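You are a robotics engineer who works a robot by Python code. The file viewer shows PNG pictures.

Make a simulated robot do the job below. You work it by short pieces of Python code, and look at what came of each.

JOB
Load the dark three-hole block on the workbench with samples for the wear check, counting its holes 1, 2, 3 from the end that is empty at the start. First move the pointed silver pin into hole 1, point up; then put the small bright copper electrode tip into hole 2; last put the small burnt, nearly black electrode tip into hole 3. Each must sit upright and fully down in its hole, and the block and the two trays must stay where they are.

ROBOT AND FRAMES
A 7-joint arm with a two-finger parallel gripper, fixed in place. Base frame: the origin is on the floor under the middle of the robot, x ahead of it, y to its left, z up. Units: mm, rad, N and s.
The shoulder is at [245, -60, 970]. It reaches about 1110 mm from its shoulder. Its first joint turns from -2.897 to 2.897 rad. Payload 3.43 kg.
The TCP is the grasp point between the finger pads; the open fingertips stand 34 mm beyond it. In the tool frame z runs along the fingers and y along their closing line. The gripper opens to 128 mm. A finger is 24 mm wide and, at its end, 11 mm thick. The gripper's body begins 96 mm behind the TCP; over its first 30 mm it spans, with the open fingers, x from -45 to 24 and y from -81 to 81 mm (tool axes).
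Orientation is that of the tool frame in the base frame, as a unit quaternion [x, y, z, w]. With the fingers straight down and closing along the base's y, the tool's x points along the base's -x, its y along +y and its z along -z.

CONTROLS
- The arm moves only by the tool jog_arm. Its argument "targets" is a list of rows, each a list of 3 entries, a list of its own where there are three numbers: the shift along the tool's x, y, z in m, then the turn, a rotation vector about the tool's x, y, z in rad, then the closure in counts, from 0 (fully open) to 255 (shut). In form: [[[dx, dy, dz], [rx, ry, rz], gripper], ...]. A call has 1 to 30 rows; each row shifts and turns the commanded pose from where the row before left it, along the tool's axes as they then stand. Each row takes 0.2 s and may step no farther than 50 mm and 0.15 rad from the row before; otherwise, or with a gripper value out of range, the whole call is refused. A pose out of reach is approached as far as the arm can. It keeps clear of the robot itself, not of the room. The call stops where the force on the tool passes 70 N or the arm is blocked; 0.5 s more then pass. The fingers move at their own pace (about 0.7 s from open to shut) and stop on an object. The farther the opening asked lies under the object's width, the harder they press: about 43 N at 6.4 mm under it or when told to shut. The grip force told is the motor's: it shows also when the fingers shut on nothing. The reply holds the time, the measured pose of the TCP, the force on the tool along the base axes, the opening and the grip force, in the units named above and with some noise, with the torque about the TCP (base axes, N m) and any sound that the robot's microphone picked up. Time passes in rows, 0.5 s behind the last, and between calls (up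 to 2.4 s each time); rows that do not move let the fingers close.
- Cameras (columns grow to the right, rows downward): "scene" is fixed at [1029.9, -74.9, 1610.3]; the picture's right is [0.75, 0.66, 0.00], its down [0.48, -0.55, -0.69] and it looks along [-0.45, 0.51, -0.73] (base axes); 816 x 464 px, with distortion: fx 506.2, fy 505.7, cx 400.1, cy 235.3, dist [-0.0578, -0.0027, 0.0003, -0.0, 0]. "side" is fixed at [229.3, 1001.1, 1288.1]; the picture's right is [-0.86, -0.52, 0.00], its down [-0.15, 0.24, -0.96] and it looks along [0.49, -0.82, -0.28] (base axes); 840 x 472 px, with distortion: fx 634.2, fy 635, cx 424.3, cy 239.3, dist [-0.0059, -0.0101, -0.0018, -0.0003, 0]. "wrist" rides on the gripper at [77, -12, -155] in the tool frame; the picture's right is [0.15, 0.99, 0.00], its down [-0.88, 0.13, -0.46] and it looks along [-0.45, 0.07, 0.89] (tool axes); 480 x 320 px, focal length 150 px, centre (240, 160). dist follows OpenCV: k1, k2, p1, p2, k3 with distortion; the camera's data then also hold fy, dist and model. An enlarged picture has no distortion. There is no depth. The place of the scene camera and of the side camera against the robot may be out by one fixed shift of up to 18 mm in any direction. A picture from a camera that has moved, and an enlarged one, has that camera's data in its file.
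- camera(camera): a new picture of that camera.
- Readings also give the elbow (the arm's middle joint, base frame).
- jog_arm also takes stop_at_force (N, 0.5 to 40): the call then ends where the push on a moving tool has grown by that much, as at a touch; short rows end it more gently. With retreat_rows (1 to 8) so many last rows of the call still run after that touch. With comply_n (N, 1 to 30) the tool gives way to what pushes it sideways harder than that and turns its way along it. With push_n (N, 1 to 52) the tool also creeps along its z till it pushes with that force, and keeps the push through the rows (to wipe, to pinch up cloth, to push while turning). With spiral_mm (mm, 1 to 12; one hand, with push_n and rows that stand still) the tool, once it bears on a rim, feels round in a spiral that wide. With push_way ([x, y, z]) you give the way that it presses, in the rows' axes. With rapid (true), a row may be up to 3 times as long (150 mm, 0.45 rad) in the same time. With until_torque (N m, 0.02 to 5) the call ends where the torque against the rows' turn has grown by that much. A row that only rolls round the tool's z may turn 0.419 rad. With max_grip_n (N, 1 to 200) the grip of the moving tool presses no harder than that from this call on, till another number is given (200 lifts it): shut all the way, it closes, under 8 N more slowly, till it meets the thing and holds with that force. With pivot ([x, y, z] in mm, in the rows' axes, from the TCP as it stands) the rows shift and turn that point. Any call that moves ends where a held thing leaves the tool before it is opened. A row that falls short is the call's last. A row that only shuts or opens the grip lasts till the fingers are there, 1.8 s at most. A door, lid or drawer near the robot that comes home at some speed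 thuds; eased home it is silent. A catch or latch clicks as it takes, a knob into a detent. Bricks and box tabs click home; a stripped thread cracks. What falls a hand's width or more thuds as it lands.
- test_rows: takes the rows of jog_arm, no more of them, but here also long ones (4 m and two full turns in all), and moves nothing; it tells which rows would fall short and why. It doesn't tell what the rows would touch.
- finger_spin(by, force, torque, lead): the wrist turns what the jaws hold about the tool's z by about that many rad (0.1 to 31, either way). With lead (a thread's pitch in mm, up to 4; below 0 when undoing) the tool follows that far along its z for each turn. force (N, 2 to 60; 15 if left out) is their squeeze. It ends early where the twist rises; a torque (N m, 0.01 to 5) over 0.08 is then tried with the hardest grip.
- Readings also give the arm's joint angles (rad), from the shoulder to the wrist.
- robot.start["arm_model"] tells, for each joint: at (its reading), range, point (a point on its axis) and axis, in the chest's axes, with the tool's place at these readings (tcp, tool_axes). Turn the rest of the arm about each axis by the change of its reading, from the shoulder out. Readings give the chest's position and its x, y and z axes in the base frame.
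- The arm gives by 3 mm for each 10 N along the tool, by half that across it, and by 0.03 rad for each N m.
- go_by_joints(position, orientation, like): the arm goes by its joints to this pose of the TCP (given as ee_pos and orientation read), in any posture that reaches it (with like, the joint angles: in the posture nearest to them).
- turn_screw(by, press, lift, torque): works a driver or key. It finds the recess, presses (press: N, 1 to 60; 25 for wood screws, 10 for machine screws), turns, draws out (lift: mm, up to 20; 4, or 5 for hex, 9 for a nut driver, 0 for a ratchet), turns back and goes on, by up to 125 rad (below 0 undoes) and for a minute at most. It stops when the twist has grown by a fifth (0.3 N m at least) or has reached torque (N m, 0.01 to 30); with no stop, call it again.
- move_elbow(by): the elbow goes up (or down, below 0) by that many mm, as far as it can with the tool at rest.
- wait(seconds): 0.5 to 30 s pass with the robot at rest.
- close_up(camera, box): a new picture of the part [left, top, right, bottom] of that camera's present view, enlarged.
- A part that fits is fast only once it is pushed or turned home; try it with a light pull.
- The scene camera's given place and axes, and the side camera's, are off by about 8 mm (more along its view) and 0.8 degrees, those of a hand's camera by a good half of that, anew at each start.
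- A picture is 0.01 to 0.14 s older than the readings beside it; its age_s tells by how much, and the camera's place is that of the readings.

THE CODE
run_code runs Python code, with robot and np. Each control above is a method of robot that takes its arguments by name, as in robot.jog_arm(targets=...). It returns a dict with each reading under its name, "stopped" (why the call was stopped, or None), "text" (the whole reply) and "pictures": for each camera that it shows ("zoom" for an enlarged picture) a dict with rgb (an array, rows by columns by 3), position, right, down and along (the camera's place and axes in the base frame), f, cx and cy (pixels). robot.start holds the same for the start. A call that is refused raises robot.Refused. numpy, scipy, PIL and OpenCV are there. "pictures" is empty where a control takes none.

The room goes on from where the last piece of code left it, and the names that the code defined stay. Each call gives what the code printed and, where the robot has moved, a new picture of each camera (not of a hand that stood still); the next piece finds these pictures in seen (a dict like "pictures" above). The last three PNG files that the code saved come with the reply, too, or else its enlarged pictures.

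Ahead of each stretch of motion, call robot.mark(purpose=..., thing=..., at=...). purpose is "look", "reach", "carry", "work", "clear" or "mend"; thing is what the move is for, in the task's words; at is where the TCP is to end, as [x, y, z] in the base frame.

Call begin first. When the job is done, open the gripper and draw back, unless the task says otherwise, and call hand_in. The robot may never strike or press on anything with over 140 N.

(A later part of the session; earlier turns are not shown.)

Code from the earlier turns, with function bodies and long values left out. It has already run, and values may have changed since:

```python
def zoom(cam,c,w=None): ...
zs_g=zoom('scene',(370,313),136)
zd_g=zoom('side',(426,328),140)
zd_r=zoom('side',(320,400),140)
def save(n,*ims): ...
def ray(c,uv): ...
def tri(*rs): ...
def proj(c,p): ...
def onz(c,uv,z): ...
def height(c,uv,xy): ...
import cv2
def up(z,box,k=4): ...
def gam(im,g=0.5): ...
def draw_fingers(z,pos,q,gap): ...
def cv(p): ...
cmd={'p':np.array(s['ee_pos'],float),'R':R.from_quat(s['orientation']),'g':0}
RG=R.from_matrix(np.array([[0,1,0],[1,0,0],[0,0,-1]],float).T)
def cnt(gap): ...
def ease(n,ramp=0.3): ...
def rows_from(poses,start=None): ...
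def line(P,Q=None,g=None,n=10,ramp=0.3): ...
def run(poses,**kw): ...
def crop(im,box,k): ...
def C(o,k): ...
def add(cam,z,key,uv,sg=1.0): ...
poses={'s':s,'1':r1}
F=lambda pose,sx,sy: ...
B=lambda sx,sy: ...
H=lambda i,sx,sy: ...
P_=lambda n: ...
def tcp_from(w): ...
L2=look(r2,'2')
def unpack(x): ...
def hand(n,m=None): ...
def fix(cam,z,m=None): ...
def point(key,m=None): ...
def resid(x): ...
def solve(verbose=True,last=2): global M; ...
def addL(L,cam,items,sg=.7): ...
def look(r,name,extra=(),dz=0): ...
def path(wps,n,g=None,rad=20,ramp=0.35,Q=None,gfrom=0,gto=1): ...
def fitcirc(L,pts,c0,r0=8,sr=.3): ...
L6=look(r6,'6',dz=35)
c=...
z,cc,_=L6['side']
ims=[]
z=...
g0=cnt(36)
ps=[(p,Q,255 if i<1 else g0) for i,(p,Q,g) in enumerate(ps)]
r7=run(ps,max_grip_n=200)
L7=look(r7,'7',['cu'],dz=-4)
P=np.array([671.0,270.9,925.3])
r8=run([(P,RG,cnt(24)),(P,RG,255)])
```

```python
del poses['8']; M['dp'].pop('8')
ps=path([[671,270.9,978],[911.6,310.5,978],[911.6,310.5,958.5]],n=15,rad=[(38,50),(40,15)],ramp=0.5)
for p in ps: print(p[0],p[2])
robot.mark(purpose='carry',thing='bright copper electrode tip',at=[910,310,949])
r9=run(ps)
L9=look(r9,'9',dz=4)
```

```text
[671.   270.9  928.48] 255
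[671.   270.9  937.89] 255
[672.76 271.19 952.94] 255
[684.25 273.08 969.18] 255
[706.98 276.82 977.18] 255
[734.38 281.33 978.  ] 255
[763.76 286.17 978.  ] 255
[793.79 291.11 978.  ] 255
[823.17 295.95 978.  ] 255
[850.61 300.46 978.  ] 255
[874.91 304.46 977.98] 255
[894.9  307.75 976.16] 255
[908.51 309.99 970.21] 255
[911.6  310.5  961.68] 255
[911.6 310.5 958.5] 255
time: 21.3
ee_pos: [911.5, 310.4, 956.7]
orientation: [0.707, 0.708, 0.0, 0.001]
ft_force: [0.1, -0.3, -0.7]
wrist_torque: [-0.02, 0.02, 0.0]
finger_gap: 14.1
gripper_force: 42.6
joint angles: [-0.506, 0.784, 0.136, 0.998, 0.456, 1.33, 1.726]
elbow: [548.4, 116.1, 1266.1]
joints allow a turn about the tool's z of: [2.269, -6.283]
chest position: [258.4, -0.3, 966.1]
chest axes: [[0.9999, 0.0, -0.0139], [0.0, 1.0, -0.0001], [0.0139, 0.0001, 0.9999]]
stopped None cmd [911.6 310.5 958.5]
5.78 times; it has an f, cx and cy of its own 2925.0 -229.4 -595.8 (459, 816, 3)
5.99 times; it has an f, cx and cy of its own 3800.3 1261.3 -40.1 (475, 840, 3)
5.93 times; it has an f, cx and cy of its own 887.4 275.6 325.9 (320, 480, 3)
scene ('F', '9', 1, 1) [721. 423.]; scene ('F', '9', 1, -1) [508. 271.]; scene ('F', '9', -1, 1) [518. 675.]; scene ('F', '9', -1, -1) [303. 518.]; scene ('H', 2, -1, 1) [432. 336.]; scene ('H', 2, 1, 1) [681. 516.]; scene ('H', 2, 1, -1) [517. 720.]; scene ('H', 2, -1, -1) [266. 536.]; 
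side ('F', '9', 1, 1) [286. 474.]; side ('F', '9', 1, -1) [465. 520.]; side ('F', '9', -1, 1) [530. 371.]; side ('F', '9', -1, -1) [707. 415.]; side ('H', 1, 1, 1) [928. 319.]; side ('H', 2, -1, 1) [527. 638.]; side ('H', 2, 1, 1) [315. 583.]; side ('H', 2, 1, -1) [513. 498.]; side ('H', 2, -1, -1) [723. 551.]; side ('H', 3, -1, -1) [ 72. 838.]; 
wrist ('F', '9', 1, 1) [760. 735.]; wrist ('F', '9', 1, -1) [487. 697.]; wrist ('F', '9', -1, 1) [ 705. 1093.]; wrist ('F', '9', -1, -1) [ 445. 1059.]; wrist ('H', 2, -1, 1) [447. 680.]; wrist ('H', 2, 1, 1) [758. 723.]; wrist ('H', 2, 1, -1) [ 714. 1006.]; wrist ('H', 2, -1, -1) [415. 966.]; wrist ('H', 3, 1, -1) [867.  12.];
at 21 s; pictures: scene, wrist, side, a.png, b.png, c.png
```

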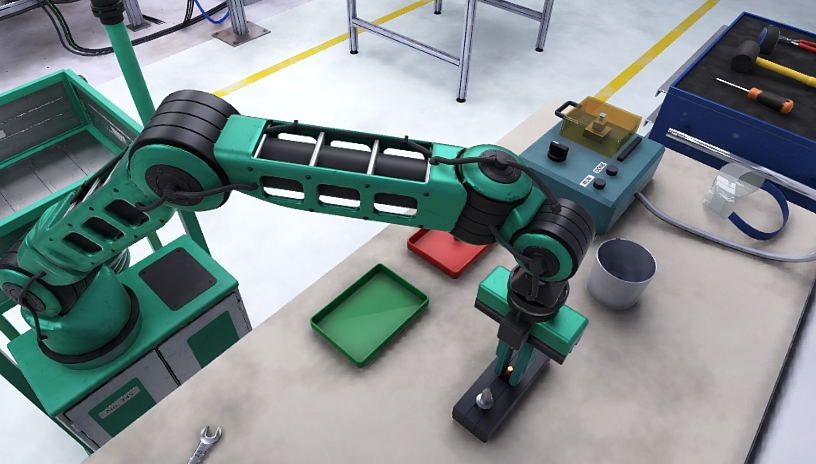

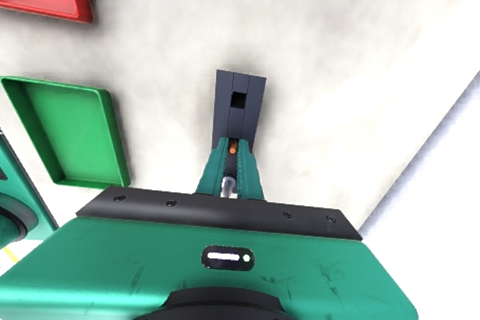

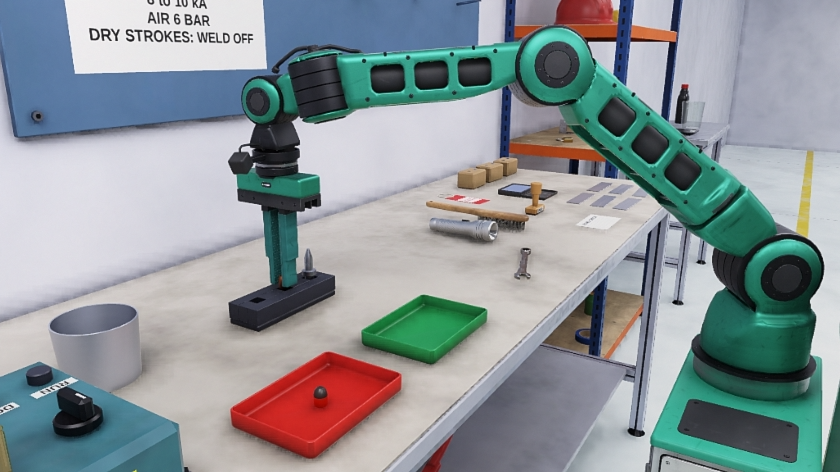

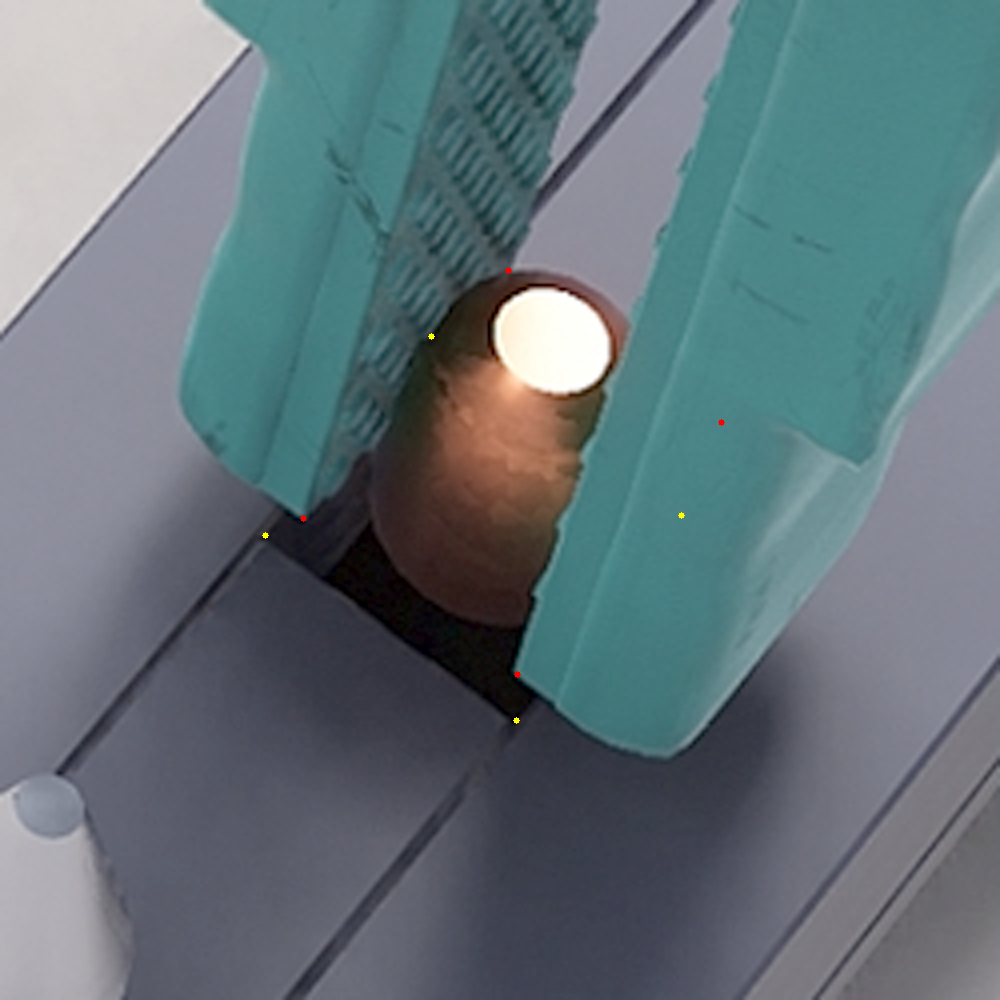

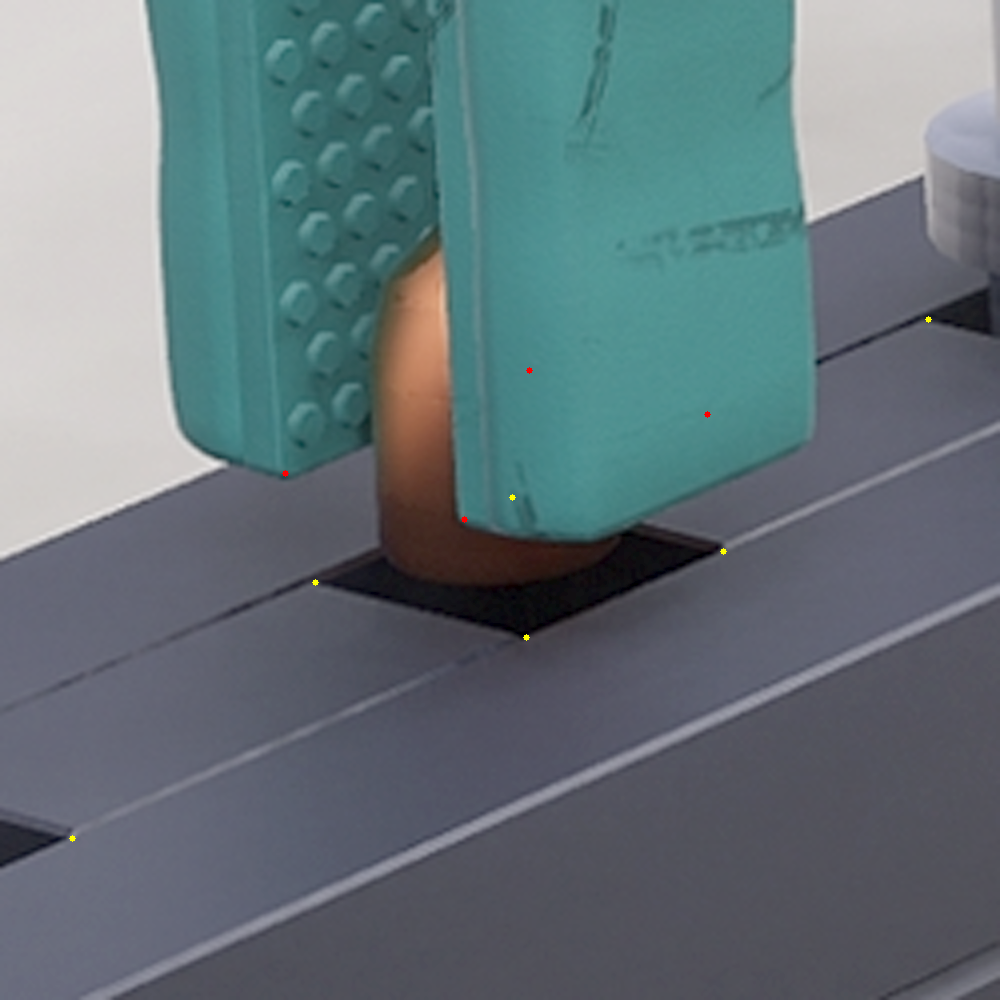

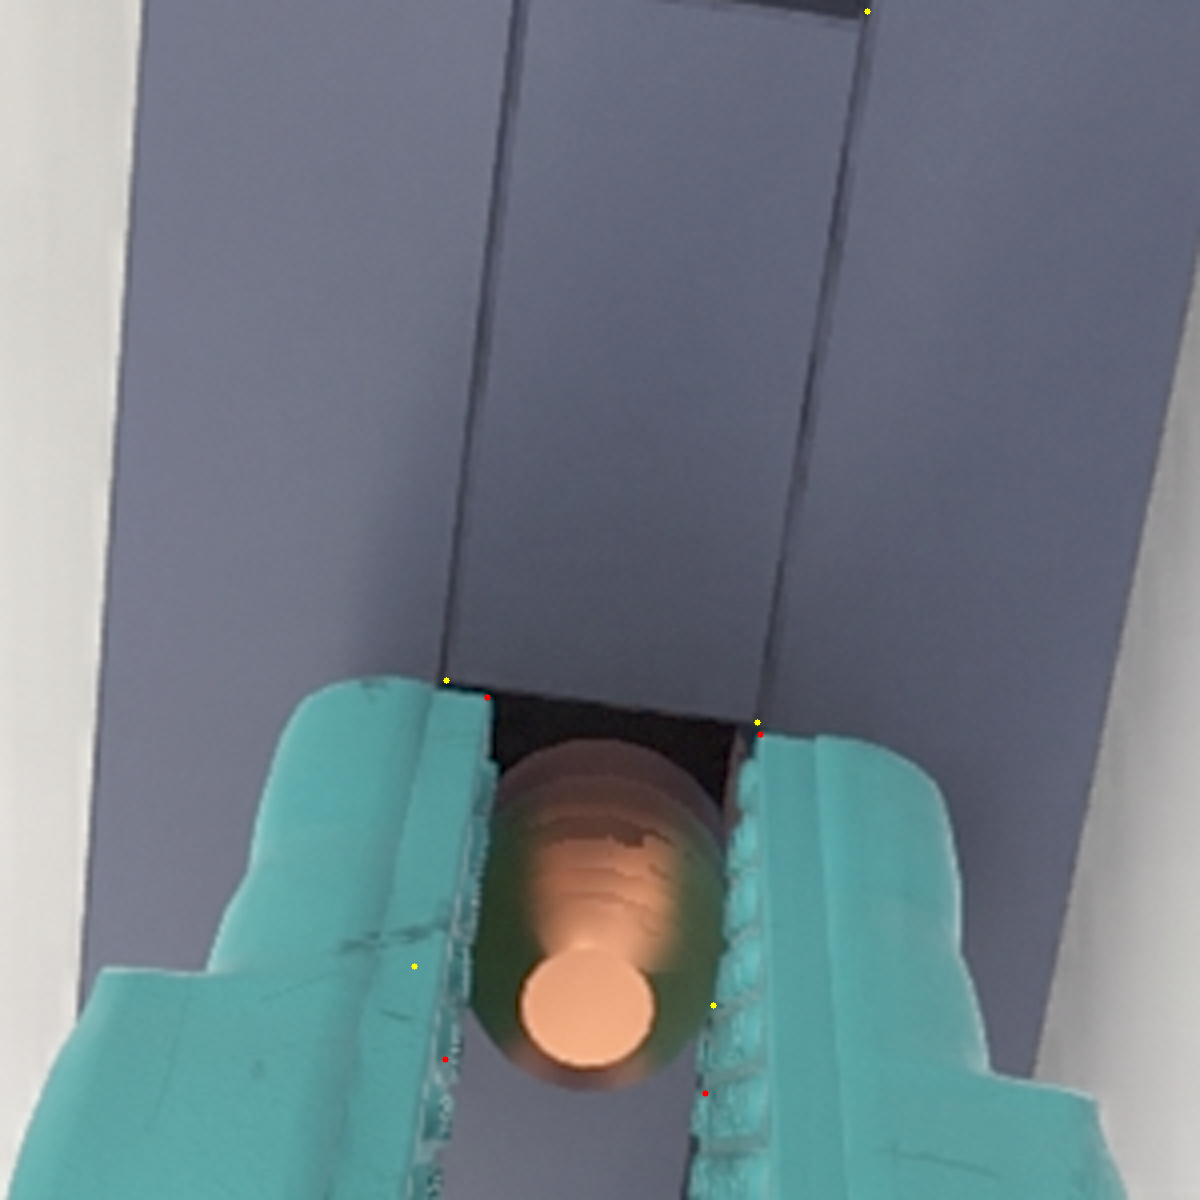

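```python
addL(L9,'scene',[(F('9',-1,-1),(303,518)),(F('9',-1,1),(516,675)),(H(2,-1,-1),(264,539)),(H(2,1,-1),(514,722))])
addL(L9,'side',[(F('9',1,1),(284,477)),(F('9',1,-1),(462,523)),(H(2,1,1),(315,583)),(H(2,-1,1),(525,637)),(H(2,-1,-1),(722,550))])
addL(L9,'wrist',[(F('9',1,-1),(489,697)),(F('9',1,1),(759,735)),(H(2,-1,1),(445,682)),(H(2,1,1),(757,724)),(H(3,1,-1),(864,20))])
solve()
fitcirc(L9,{'scene':[(369,500),(385,555),(425,600),(475,622),(520,627)],'side':[(383,552),(410,575),(480,586),(550,578),(615,550)],'wrist':[(505,780),(550,748),(610,738),(670,753),(715,795)]},[911,310,916])
print(tri(*[ray(fix(c,L9[c][0]),L9[c][1](*uv)) for c,uv in(('scene',(553,341)),('wrist',(588,1007)))]))
```

```text
cost 39.17852881662041 282
blk [910.38 310.14 914.2 ] 0.05265389761280996 [11.58  0.85  9.39] [29.83 89.49]
pin [910.43 370.1  964.62]
cu [670.51 269.95 905.99]
bk [670.48 509.19 906.43]
pose 7 dp [-0.12  0.32 -0.05 -0.6  -0.66 -0.75] true [669.38 269.22 923.35] tilt [-2.02 -2.08  0.66] tip [669.45 269.15 889.35]
pose 9 dp [ 0.06  0.06 -0.18 -0.62 -0.3  -1.69] true [911.56 310.46 956.52] tilt [-2.03 -1.71 -0.28] tip [911.62 310.39 922.52]
hole 1 [910.44 250.14 914.2 ]
hole 2 [910.38 310.14 914.2 ]
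hole 3 [910.33 370.14 914.2 ]
circle [911.44 310.6  915.83   7.68] [-0.16  0.27  0.09  0.01 -0.21 -0.27  0.02  0.01  0.1   0.06  0.13 -0.27
 -0.23 -0.15  0.15  0.31]
(array([911.43, 310.56, 938.19]), [0.037275627275496645, 0.03727562727534615])
at 21 s; pictures: none, as the robot has not moved
```

```python
ps=[(np.array([910.6,310.1,z]),RG,255) for z in (958.2,956.5,954,952,951.0)]
r10=run(ps)
L10=look(r10,'10',dz=0)
```

```text
time: 22.6
ee_pos: [910.1, 310.5, 950.5]
orientation: [0.707, 0.708, 0.0, 0.001]
ft_force: [-0.7, 0.5, 0.0]
wrist_torque: [-0.03, 0.01, 0.05]
finger_gap: 14.2
gripper_force: 42.6
joint angles: [-0.499, 0.782, 0.148, 1.018, 0.459, 1.309, 1.728]
elbow: [548.3, 115.1, 1266.9]
joints allow a turn about the tool's z of: [2.269, -6.283]
chest position: [258.4, -0.3, 966.1]
chest axes: [[0.9999, 0.0, -0.0138], [0.0, 1.0, -0.0001], [0.0138, 0.0001, 0.9999]]
stopped None cmd [910.6 310.1 951. ]
5.78 times; it has an f, cx and cy of its own 2925.0 -223.4 -595.8 (459, 816, 3)
5.99 times; it has an f, cx and cy of its own 3798.0 1254.8 -49.0 (475, 840, 3)
5.93 times; it has an f, cx and cy of its own 887.4 275.6 325.9 (320, 480, 3)
scene ('F', '10', 1, 1) [711. 455.]; scene ('F', '10', 1, -1) [499. 303.]; scene ('F', '10', -1, 1) [507. 707.]; scene ('F', '10', -1, -1) [294. 550.]; scene ('H', 2, -1, 1) [455. 336.]; scene ('H', 2, 1, 1) [705. 516.]; scene ('H', 2, 1, -1) [541. 721.]; scene ('H', 2, -1, -1) [289. 536.]; 
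side ('F', '10', 1, 1) [289. 530.]; side ('F', '10', 1, -1) [469. 577.]; side ('F', '10', -1, 1) [533. 425.]; side ('F', '10', -1, -1) [712. 470.]; side ('H', 1, 1, 1) [911. 283.]; side ('H', 2, -1, 1) [511. 601.]; side ('H', 2, 1, 1) [299. 546.]; side ('H', 2, 1, -1) [497. 461.]; side ('H', 2, -1, -1) [708. 515.]; side ('H', 3, -1, -1) [ 58. 801.]; 
wrist ('F', '10', 1, 1) [765. 735.]; wrist ('F', '10', 1, -1) [491. 697.]; wrist ('F', '10', -1, 1) [ 710. 1094.]; wrist ('F', '10', -1, -1) [ 448. 1060.]; wrist ('H', 2, -1, 1) [468. 722.]; wrist ('H', 2, 1, 1) [787. 766.]; wrist ('H', 2, 1, -1) [ 741. 1054.]; wrist ('H', 2, -1, -1) [ 434. 1014.]; wrist ('H', 3, 1, -1) [902.  41.];
at 23 s; pictures: scene, wrist, side, a.png, b.png, c.png
```

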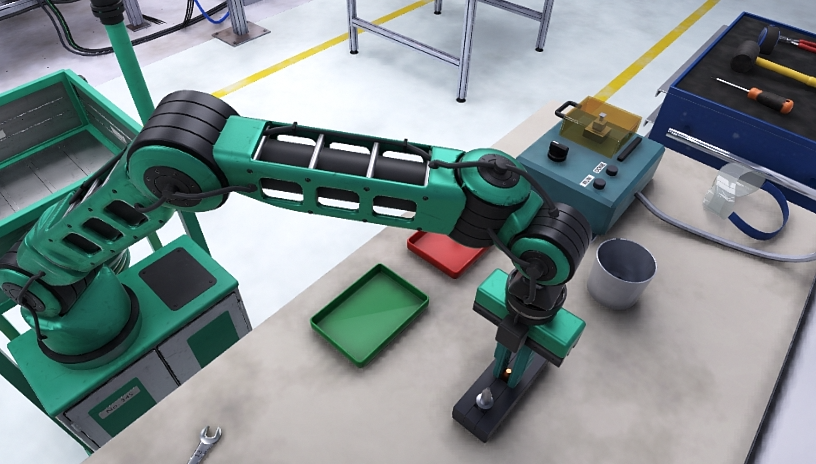

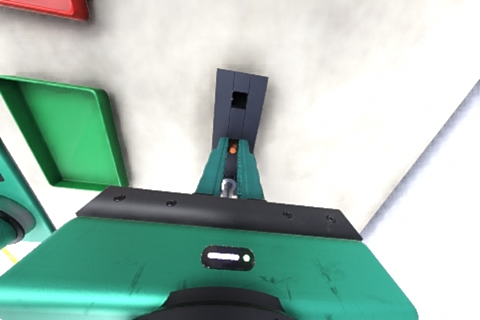

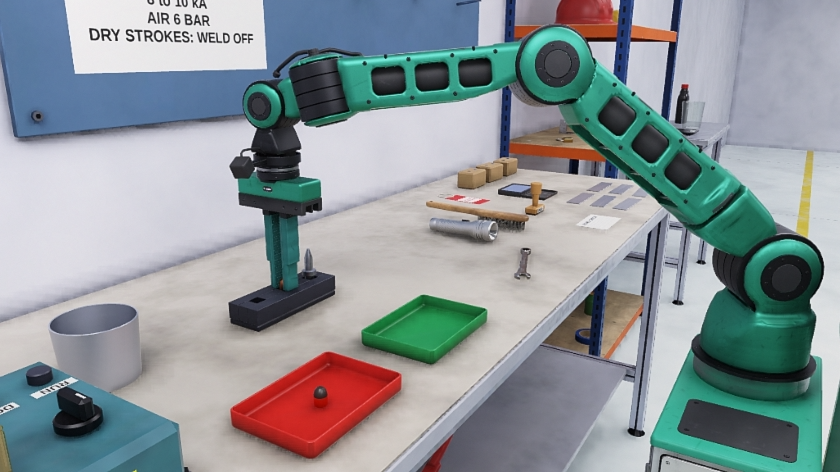

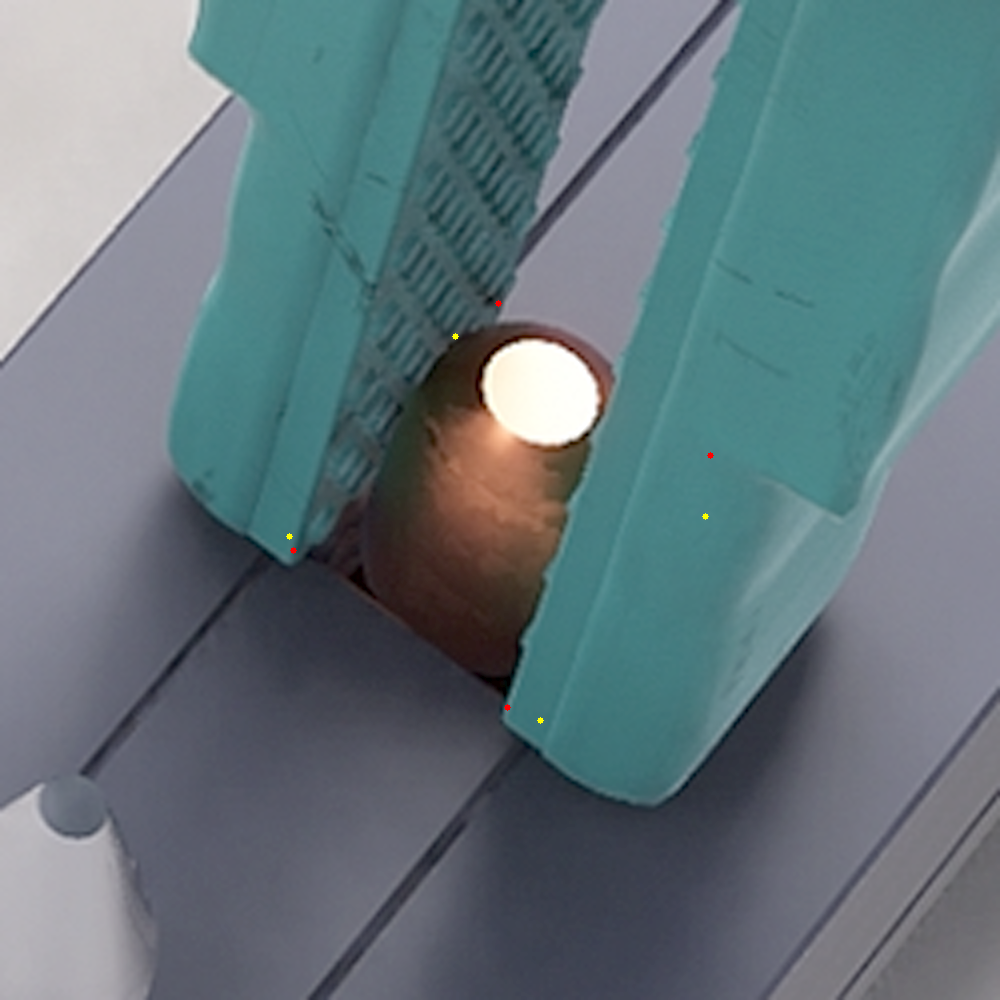

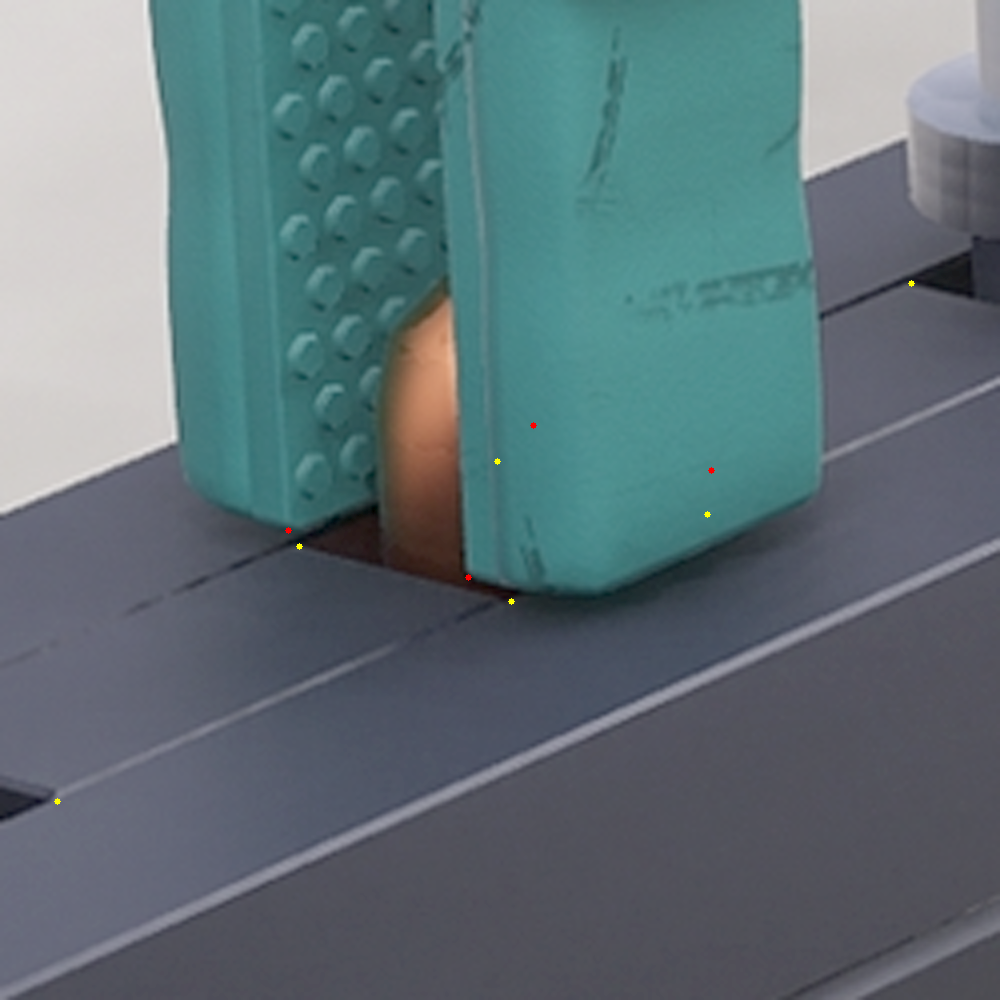

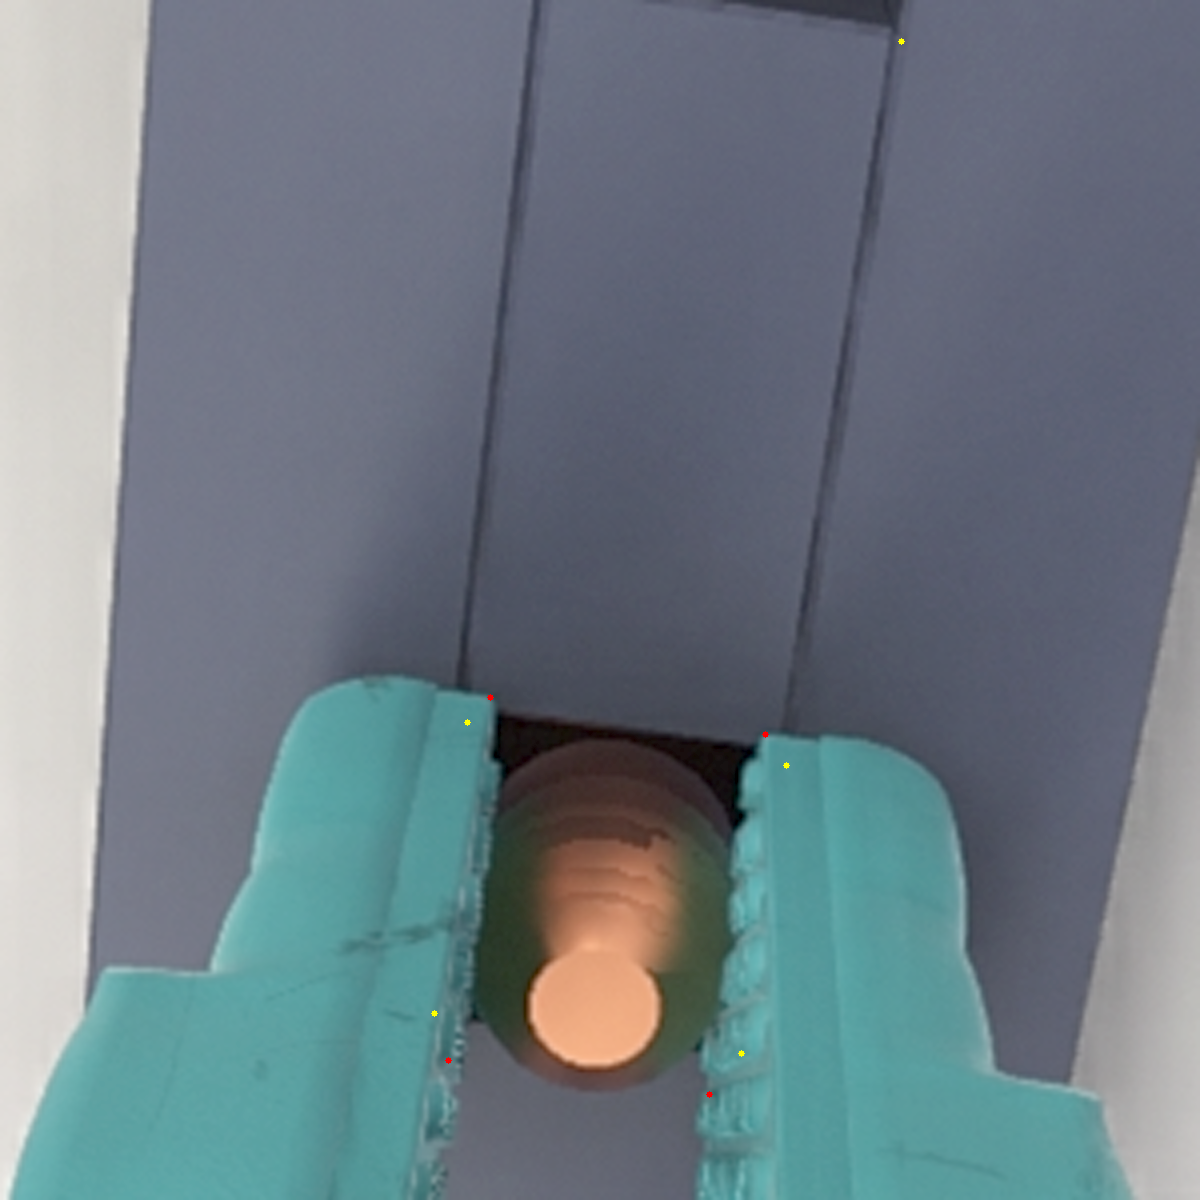

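```python
del poses['10']; M['dp'].pop('10')
robot.mark(purpose='clear',thing='bright copper electrode tip',at=[910,310,949])
P=np.array([910.6,310.1,950.0])
r11=run([(P,RG,255),(P,RG,cnt(19.5))])
L11=look(r11,'11',dz=0)
```

```text
time: 23.5
ee_pos: [909.1, 308.3, 948.7]
orientation: [0.707, 0.707, -0.001, 0.0]
ft_force: [0.2, 0.3, 0.1]
wrist_torque: [-0.03, 0.01, -0.03]
finger_gap: 19.8
gripper_force: 0.1
joint angles: [-0.499, 0.782, 0.15, 1.019, 0.459, 1.309, 1.726]
elbow: [548.3, 115.1, 1266.9]
joints allow a turn about the tool's z of: [2.269, -6.283]
chest position: [258.3, -0.3, 966.1]
chest axes: [[0.9999, 0.0, -0.0138], [0.0, 1.0, 0.0], [0.0138, 0.0, 0.9999]]
stopped None cmd [910.6 310.1 950. ]
5.78 times; it has an f, cx and cy of its own 2925.0 -211.8 -601.3 (459, 816, 3)
5.99 times; it has an f, cx and cy of its own 3798.0 1248.8 -54.8 (475, 840, 3)
5.93 times; it has an f, cx and cy of its own 887.4 275.6 325.9 (320, 480, 3)
scene ('F', '11', 1, 1) [748. 484.]; scene ('F', '11', 1, -1) [462. 278.]; scene ('F', '11', -1, 1) [544. 737.]; scene ('F', '11', -1, -1) [256. 524.]; scene ('H', 2, -1, 1) [494. 310.]; scene ('H', 2, 1, 1) [744. 490.]; scene ('H', 2, 1, -1) [579. 695.]; scene ('H', 2, -1, -1) [328. 510.]; 
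side ('F', '11', 1, 1) [259. 526.]; side ('F', '11', 1, -1) [502. 589.]; side ('F', '11', -1, 1) [503. 421.]; side ('F', '11', -1, -1) [744. 481.]; side ('H', 1, 1, 1) [875. 268.]; side ('H', 2, -1, 1) [475. 586.]; side ('H', 2, 1, 1) [263. 531.]; side ('H', 2, 1, -1) [461. 446.]; side ('H', 2, -1, -1) [672. 500.]; side ('H', 3, -1, -1) [ 22. 786.]; 
wrist ('F', '11', 1, 1) [809. 741.]; wrist ('F', '11', 1, -1) [438. 690.]; wrist ('F', '11', -1, 1) [ 751. 1100.]; wrist ('F', '11', -1, -1) [ 398. 1054.]; wrist ('H', 2, -1, 1) [485. 699.]; wrist ('H', 2, 1, 1) [807. 743.]; wrist ('H', 2, 1, -1) [ 761. 1036.]; wrist ('H', 2, -1, -1) [450. 995.]; wrist ('H', 3, 1, -1) [926.   7.];
at 24 s; pictures: scene, wrist, side, a.png, b.png, c.png
```

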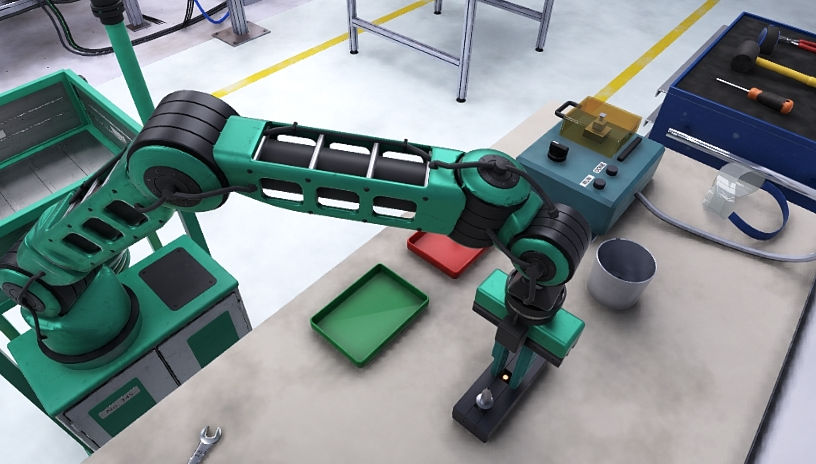

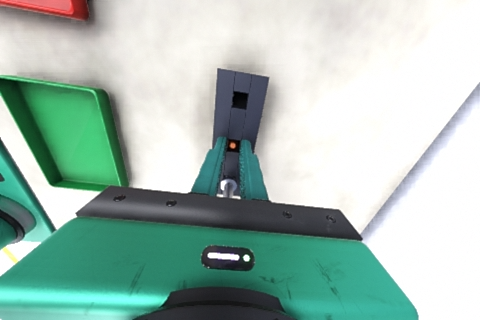

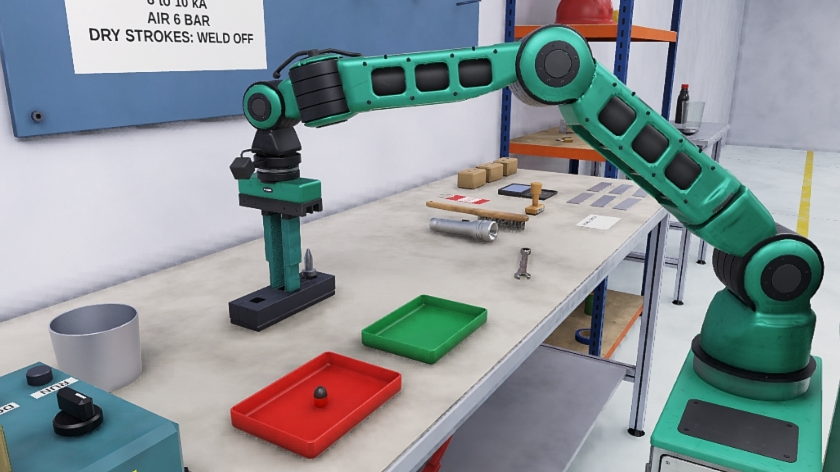

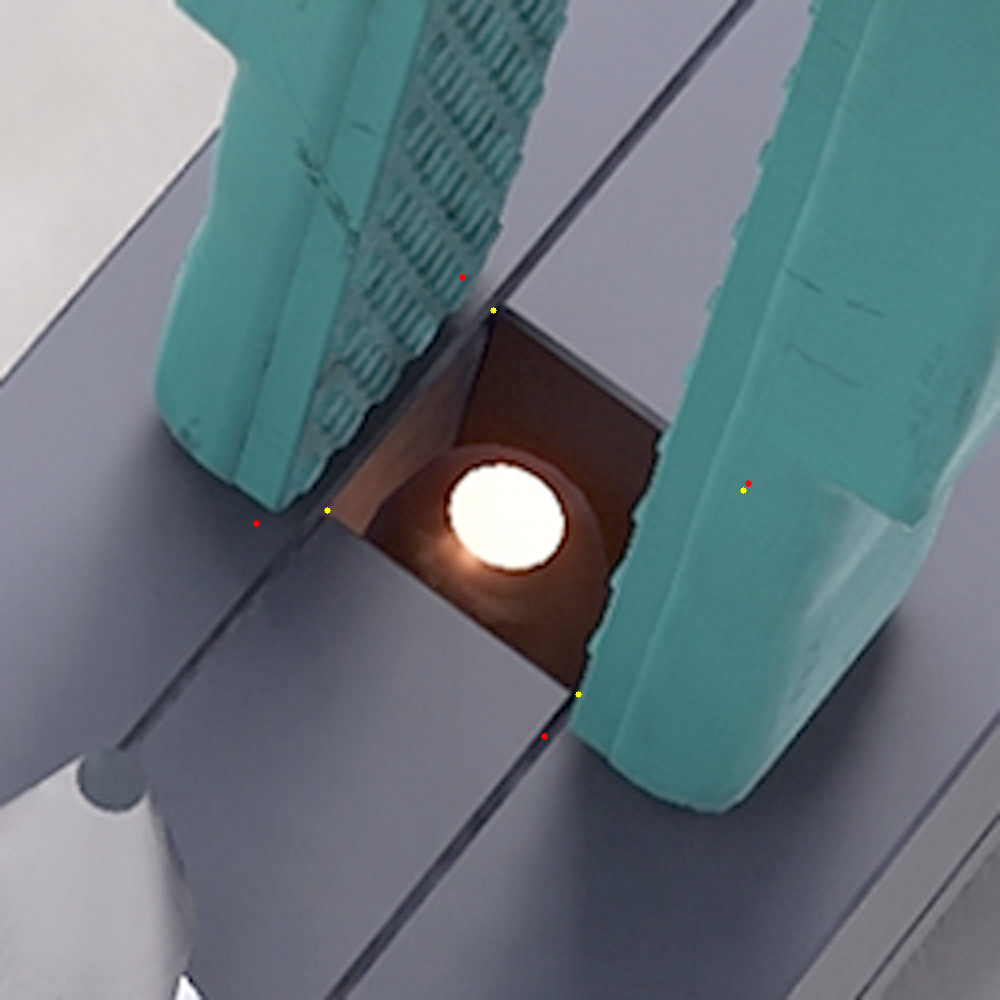

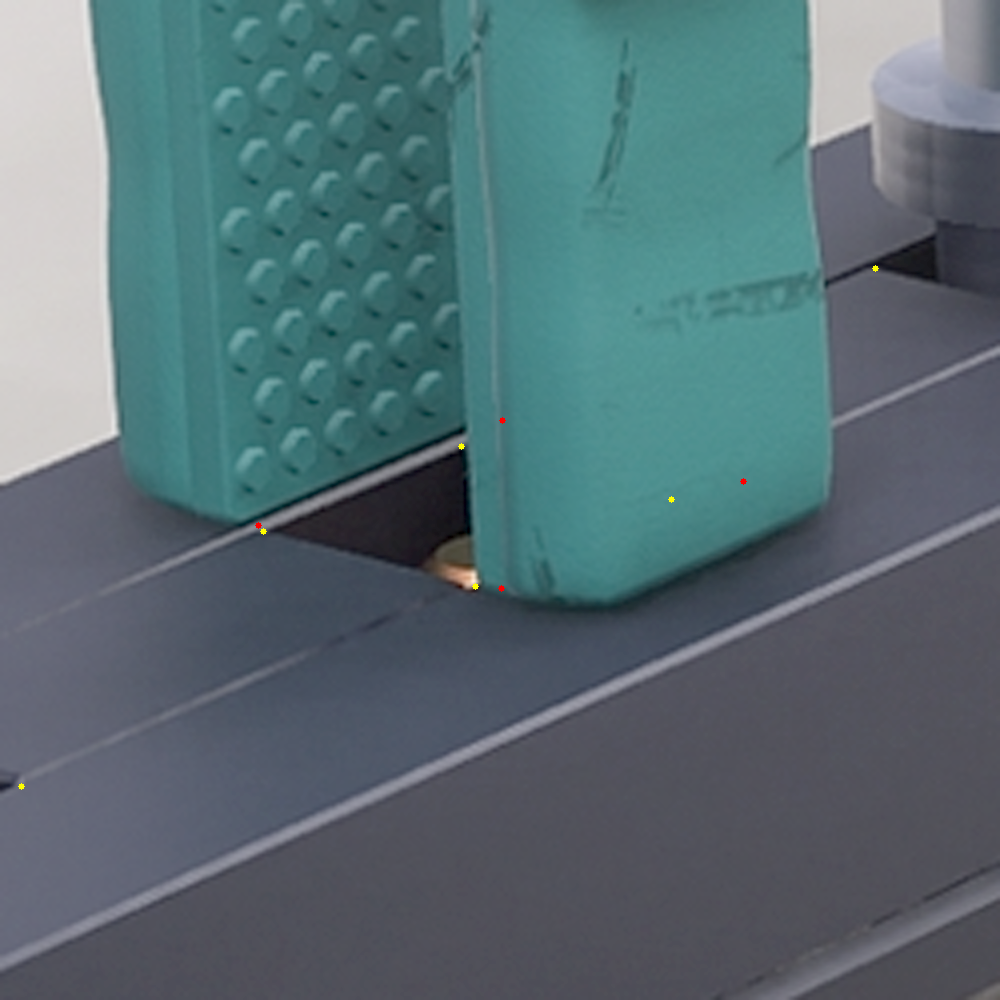

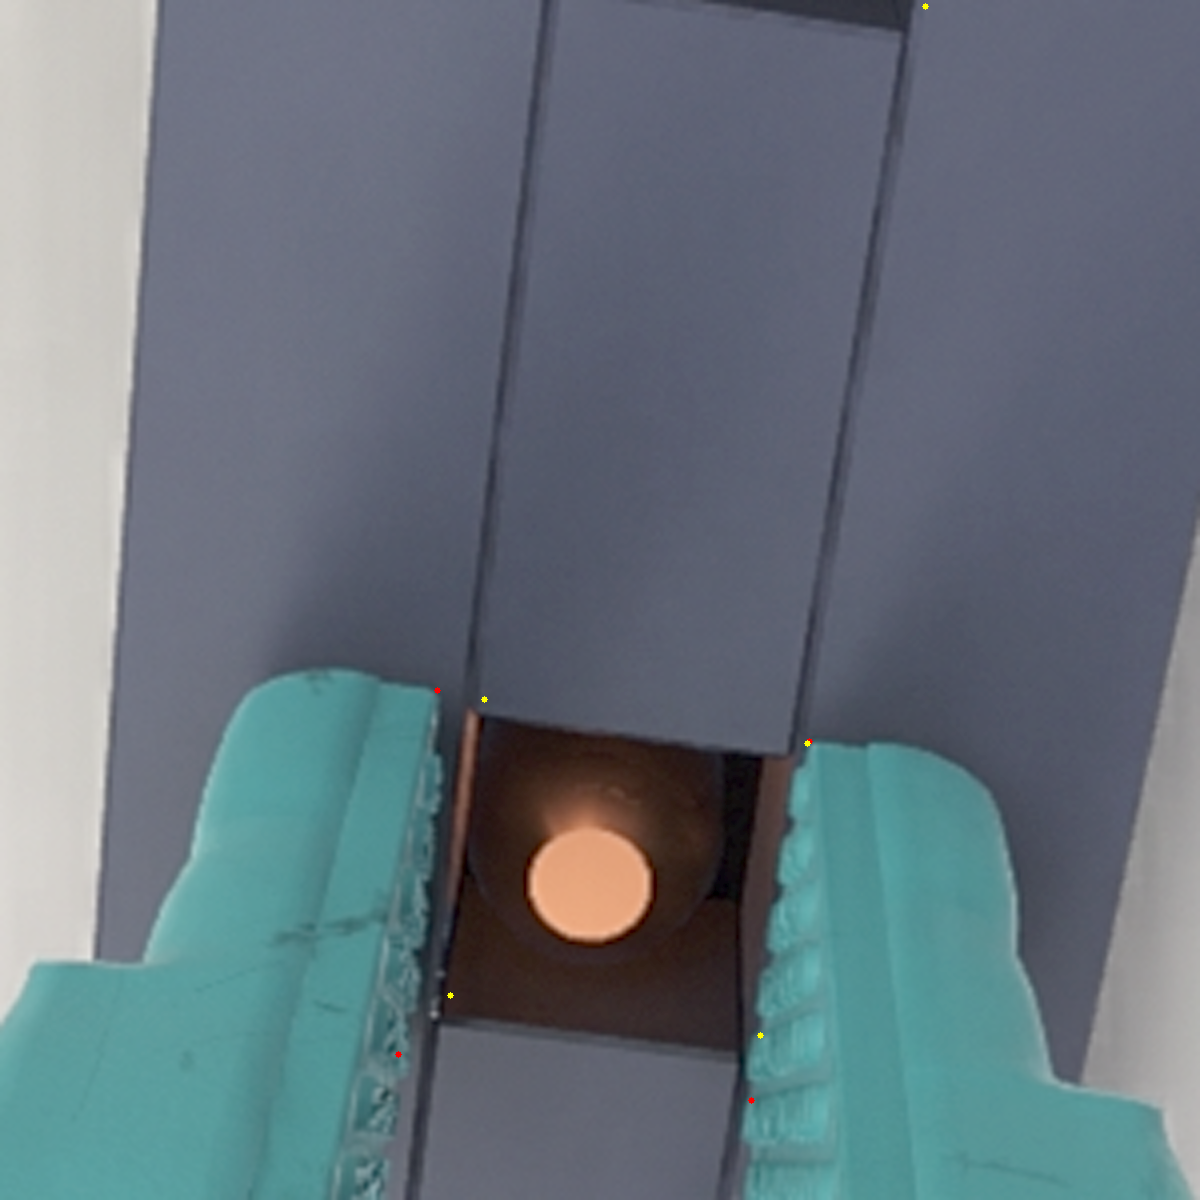

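```python
print('cu top',tri(*[ray(fix(c,L11[c][0]),L11[c][1](*uv)) for c,uv in(('scene',(507,517)),('side',(483,553)))]))
del poses['11']; M['dp'].pop('11')
ps=path([[910.6,310.1,990],[671.0,509.8,990],[671.0,509.8,925.5]],n=15,rad=[(28,70),(70,40)],ramp=0.5)
ps=[(p,Q,g if i<1 else cnt(36)) for i,(p,Q,g) in enumerate(ps)]
for p in ps: print(p[0],p[2])
t=robot.test_rows(targets=rows_from(ps))['text'];print(t)
assert 'every row is in reach' in t
robot.mark(purpose='reach',thing='burnt, nearly black electrode tip',at=[670,509,925])
r12=run(ps)
L12=look(r12,'12',['bk'],dz=-4)
```

```text
cu top (array([909.34, 309.67, 911.51]), [0.23603052914070524, 0.23603052914056072])
[910.6  310.1  954.17] 216
[910.21 310.42 966.45] 183
[900.49 318.52 981.  ] 183
[880.85 334.89 988.15] 183
[856.13 355.5  990.  ] 183
[828.15 378.82 990.  ] 183
[798.19 403.79 990.  ] 183
[767.57 429.32 990.  ] 183
[737.61 454.29 990.  ] 183
[709.65 477.59 989.06] 183
[685.81 497.45 980.95] 183
[672.38 508.65 961.74] 183
[671.   509.8  941.99] 183
[671.   509.8  929.67] 183
[671.  509.8 925.5] 183
every row is in reach
time: 26.9
ee_pos: [668.7, 506.7, 924.9]
orientation: [0.706, 0.708, 0.0, 0.002]
ft_force: [-0.8, -0.2, 0.1]
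wrist_torque: [0.03, -0.02, -0.01]
finger_gap: 35.8
gripper_force: 0.1
joint angles: [-0.803, 0.702, 0.379, 1.269, 0.627, 1.127, 2.086]
elbow: [456.7, 181.6, 1291.3]
joints allow a turn about the tool's z of: [1.396, -6.283]
chest position: [258.3, -0.3, 966.2]
chest axes: [[0.9999, 0.0, -0.0137], [0.0, 1.0, 0.0], [0.0137, 0.0, 0.9999]]
stopped None cmd [671.  509.8 925.5]
5.86 times; it has an f, cx and cy of its own 2964.1 73.1 231.5 (459, 816, 3)
5.97 times; it has an f, cx and cy of its own 3788.8 1026.0 -697.2 (475, 840, 3)
5.93 times; it has an f, cx and cy of its own 887.4 275.6 325.9 (320, 480, 3)
scene ('F', '12', 1, 1) [766. 574.]; scene ('F', '12', 1, -1) [400. 355.]; scene ('F', '12', -1, 1) [595. 728.]; scene ('F', '12', -1, -1) [227. 504.]; scene ('P', 'bk') [549. 399.]; 
side ('F', '12', 1, 1) [ 50. 574.]; side ('F', '12', 1, -1) [657. 795.]; side ('F', '12', -1, 1) [363. 364.]; side ('F', '12', -1, -1) [961. 575.]; side ('P', 'bk') [432. 302.]; 
wrist ('F', '12', 1, 1) [954. 760.]; wrist ('F', '12', 1, -1) [306. 671.]; wrist ('F', '12', -1, 1) [ 889. 1117.]; wrist ('F', '12', -1, -1) [ 273. 1037.]; wrist ('P', 'bk') [635. 971.];
at 27 s; pictures: scene, wrist, side, a.png, b.png, c.png
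```

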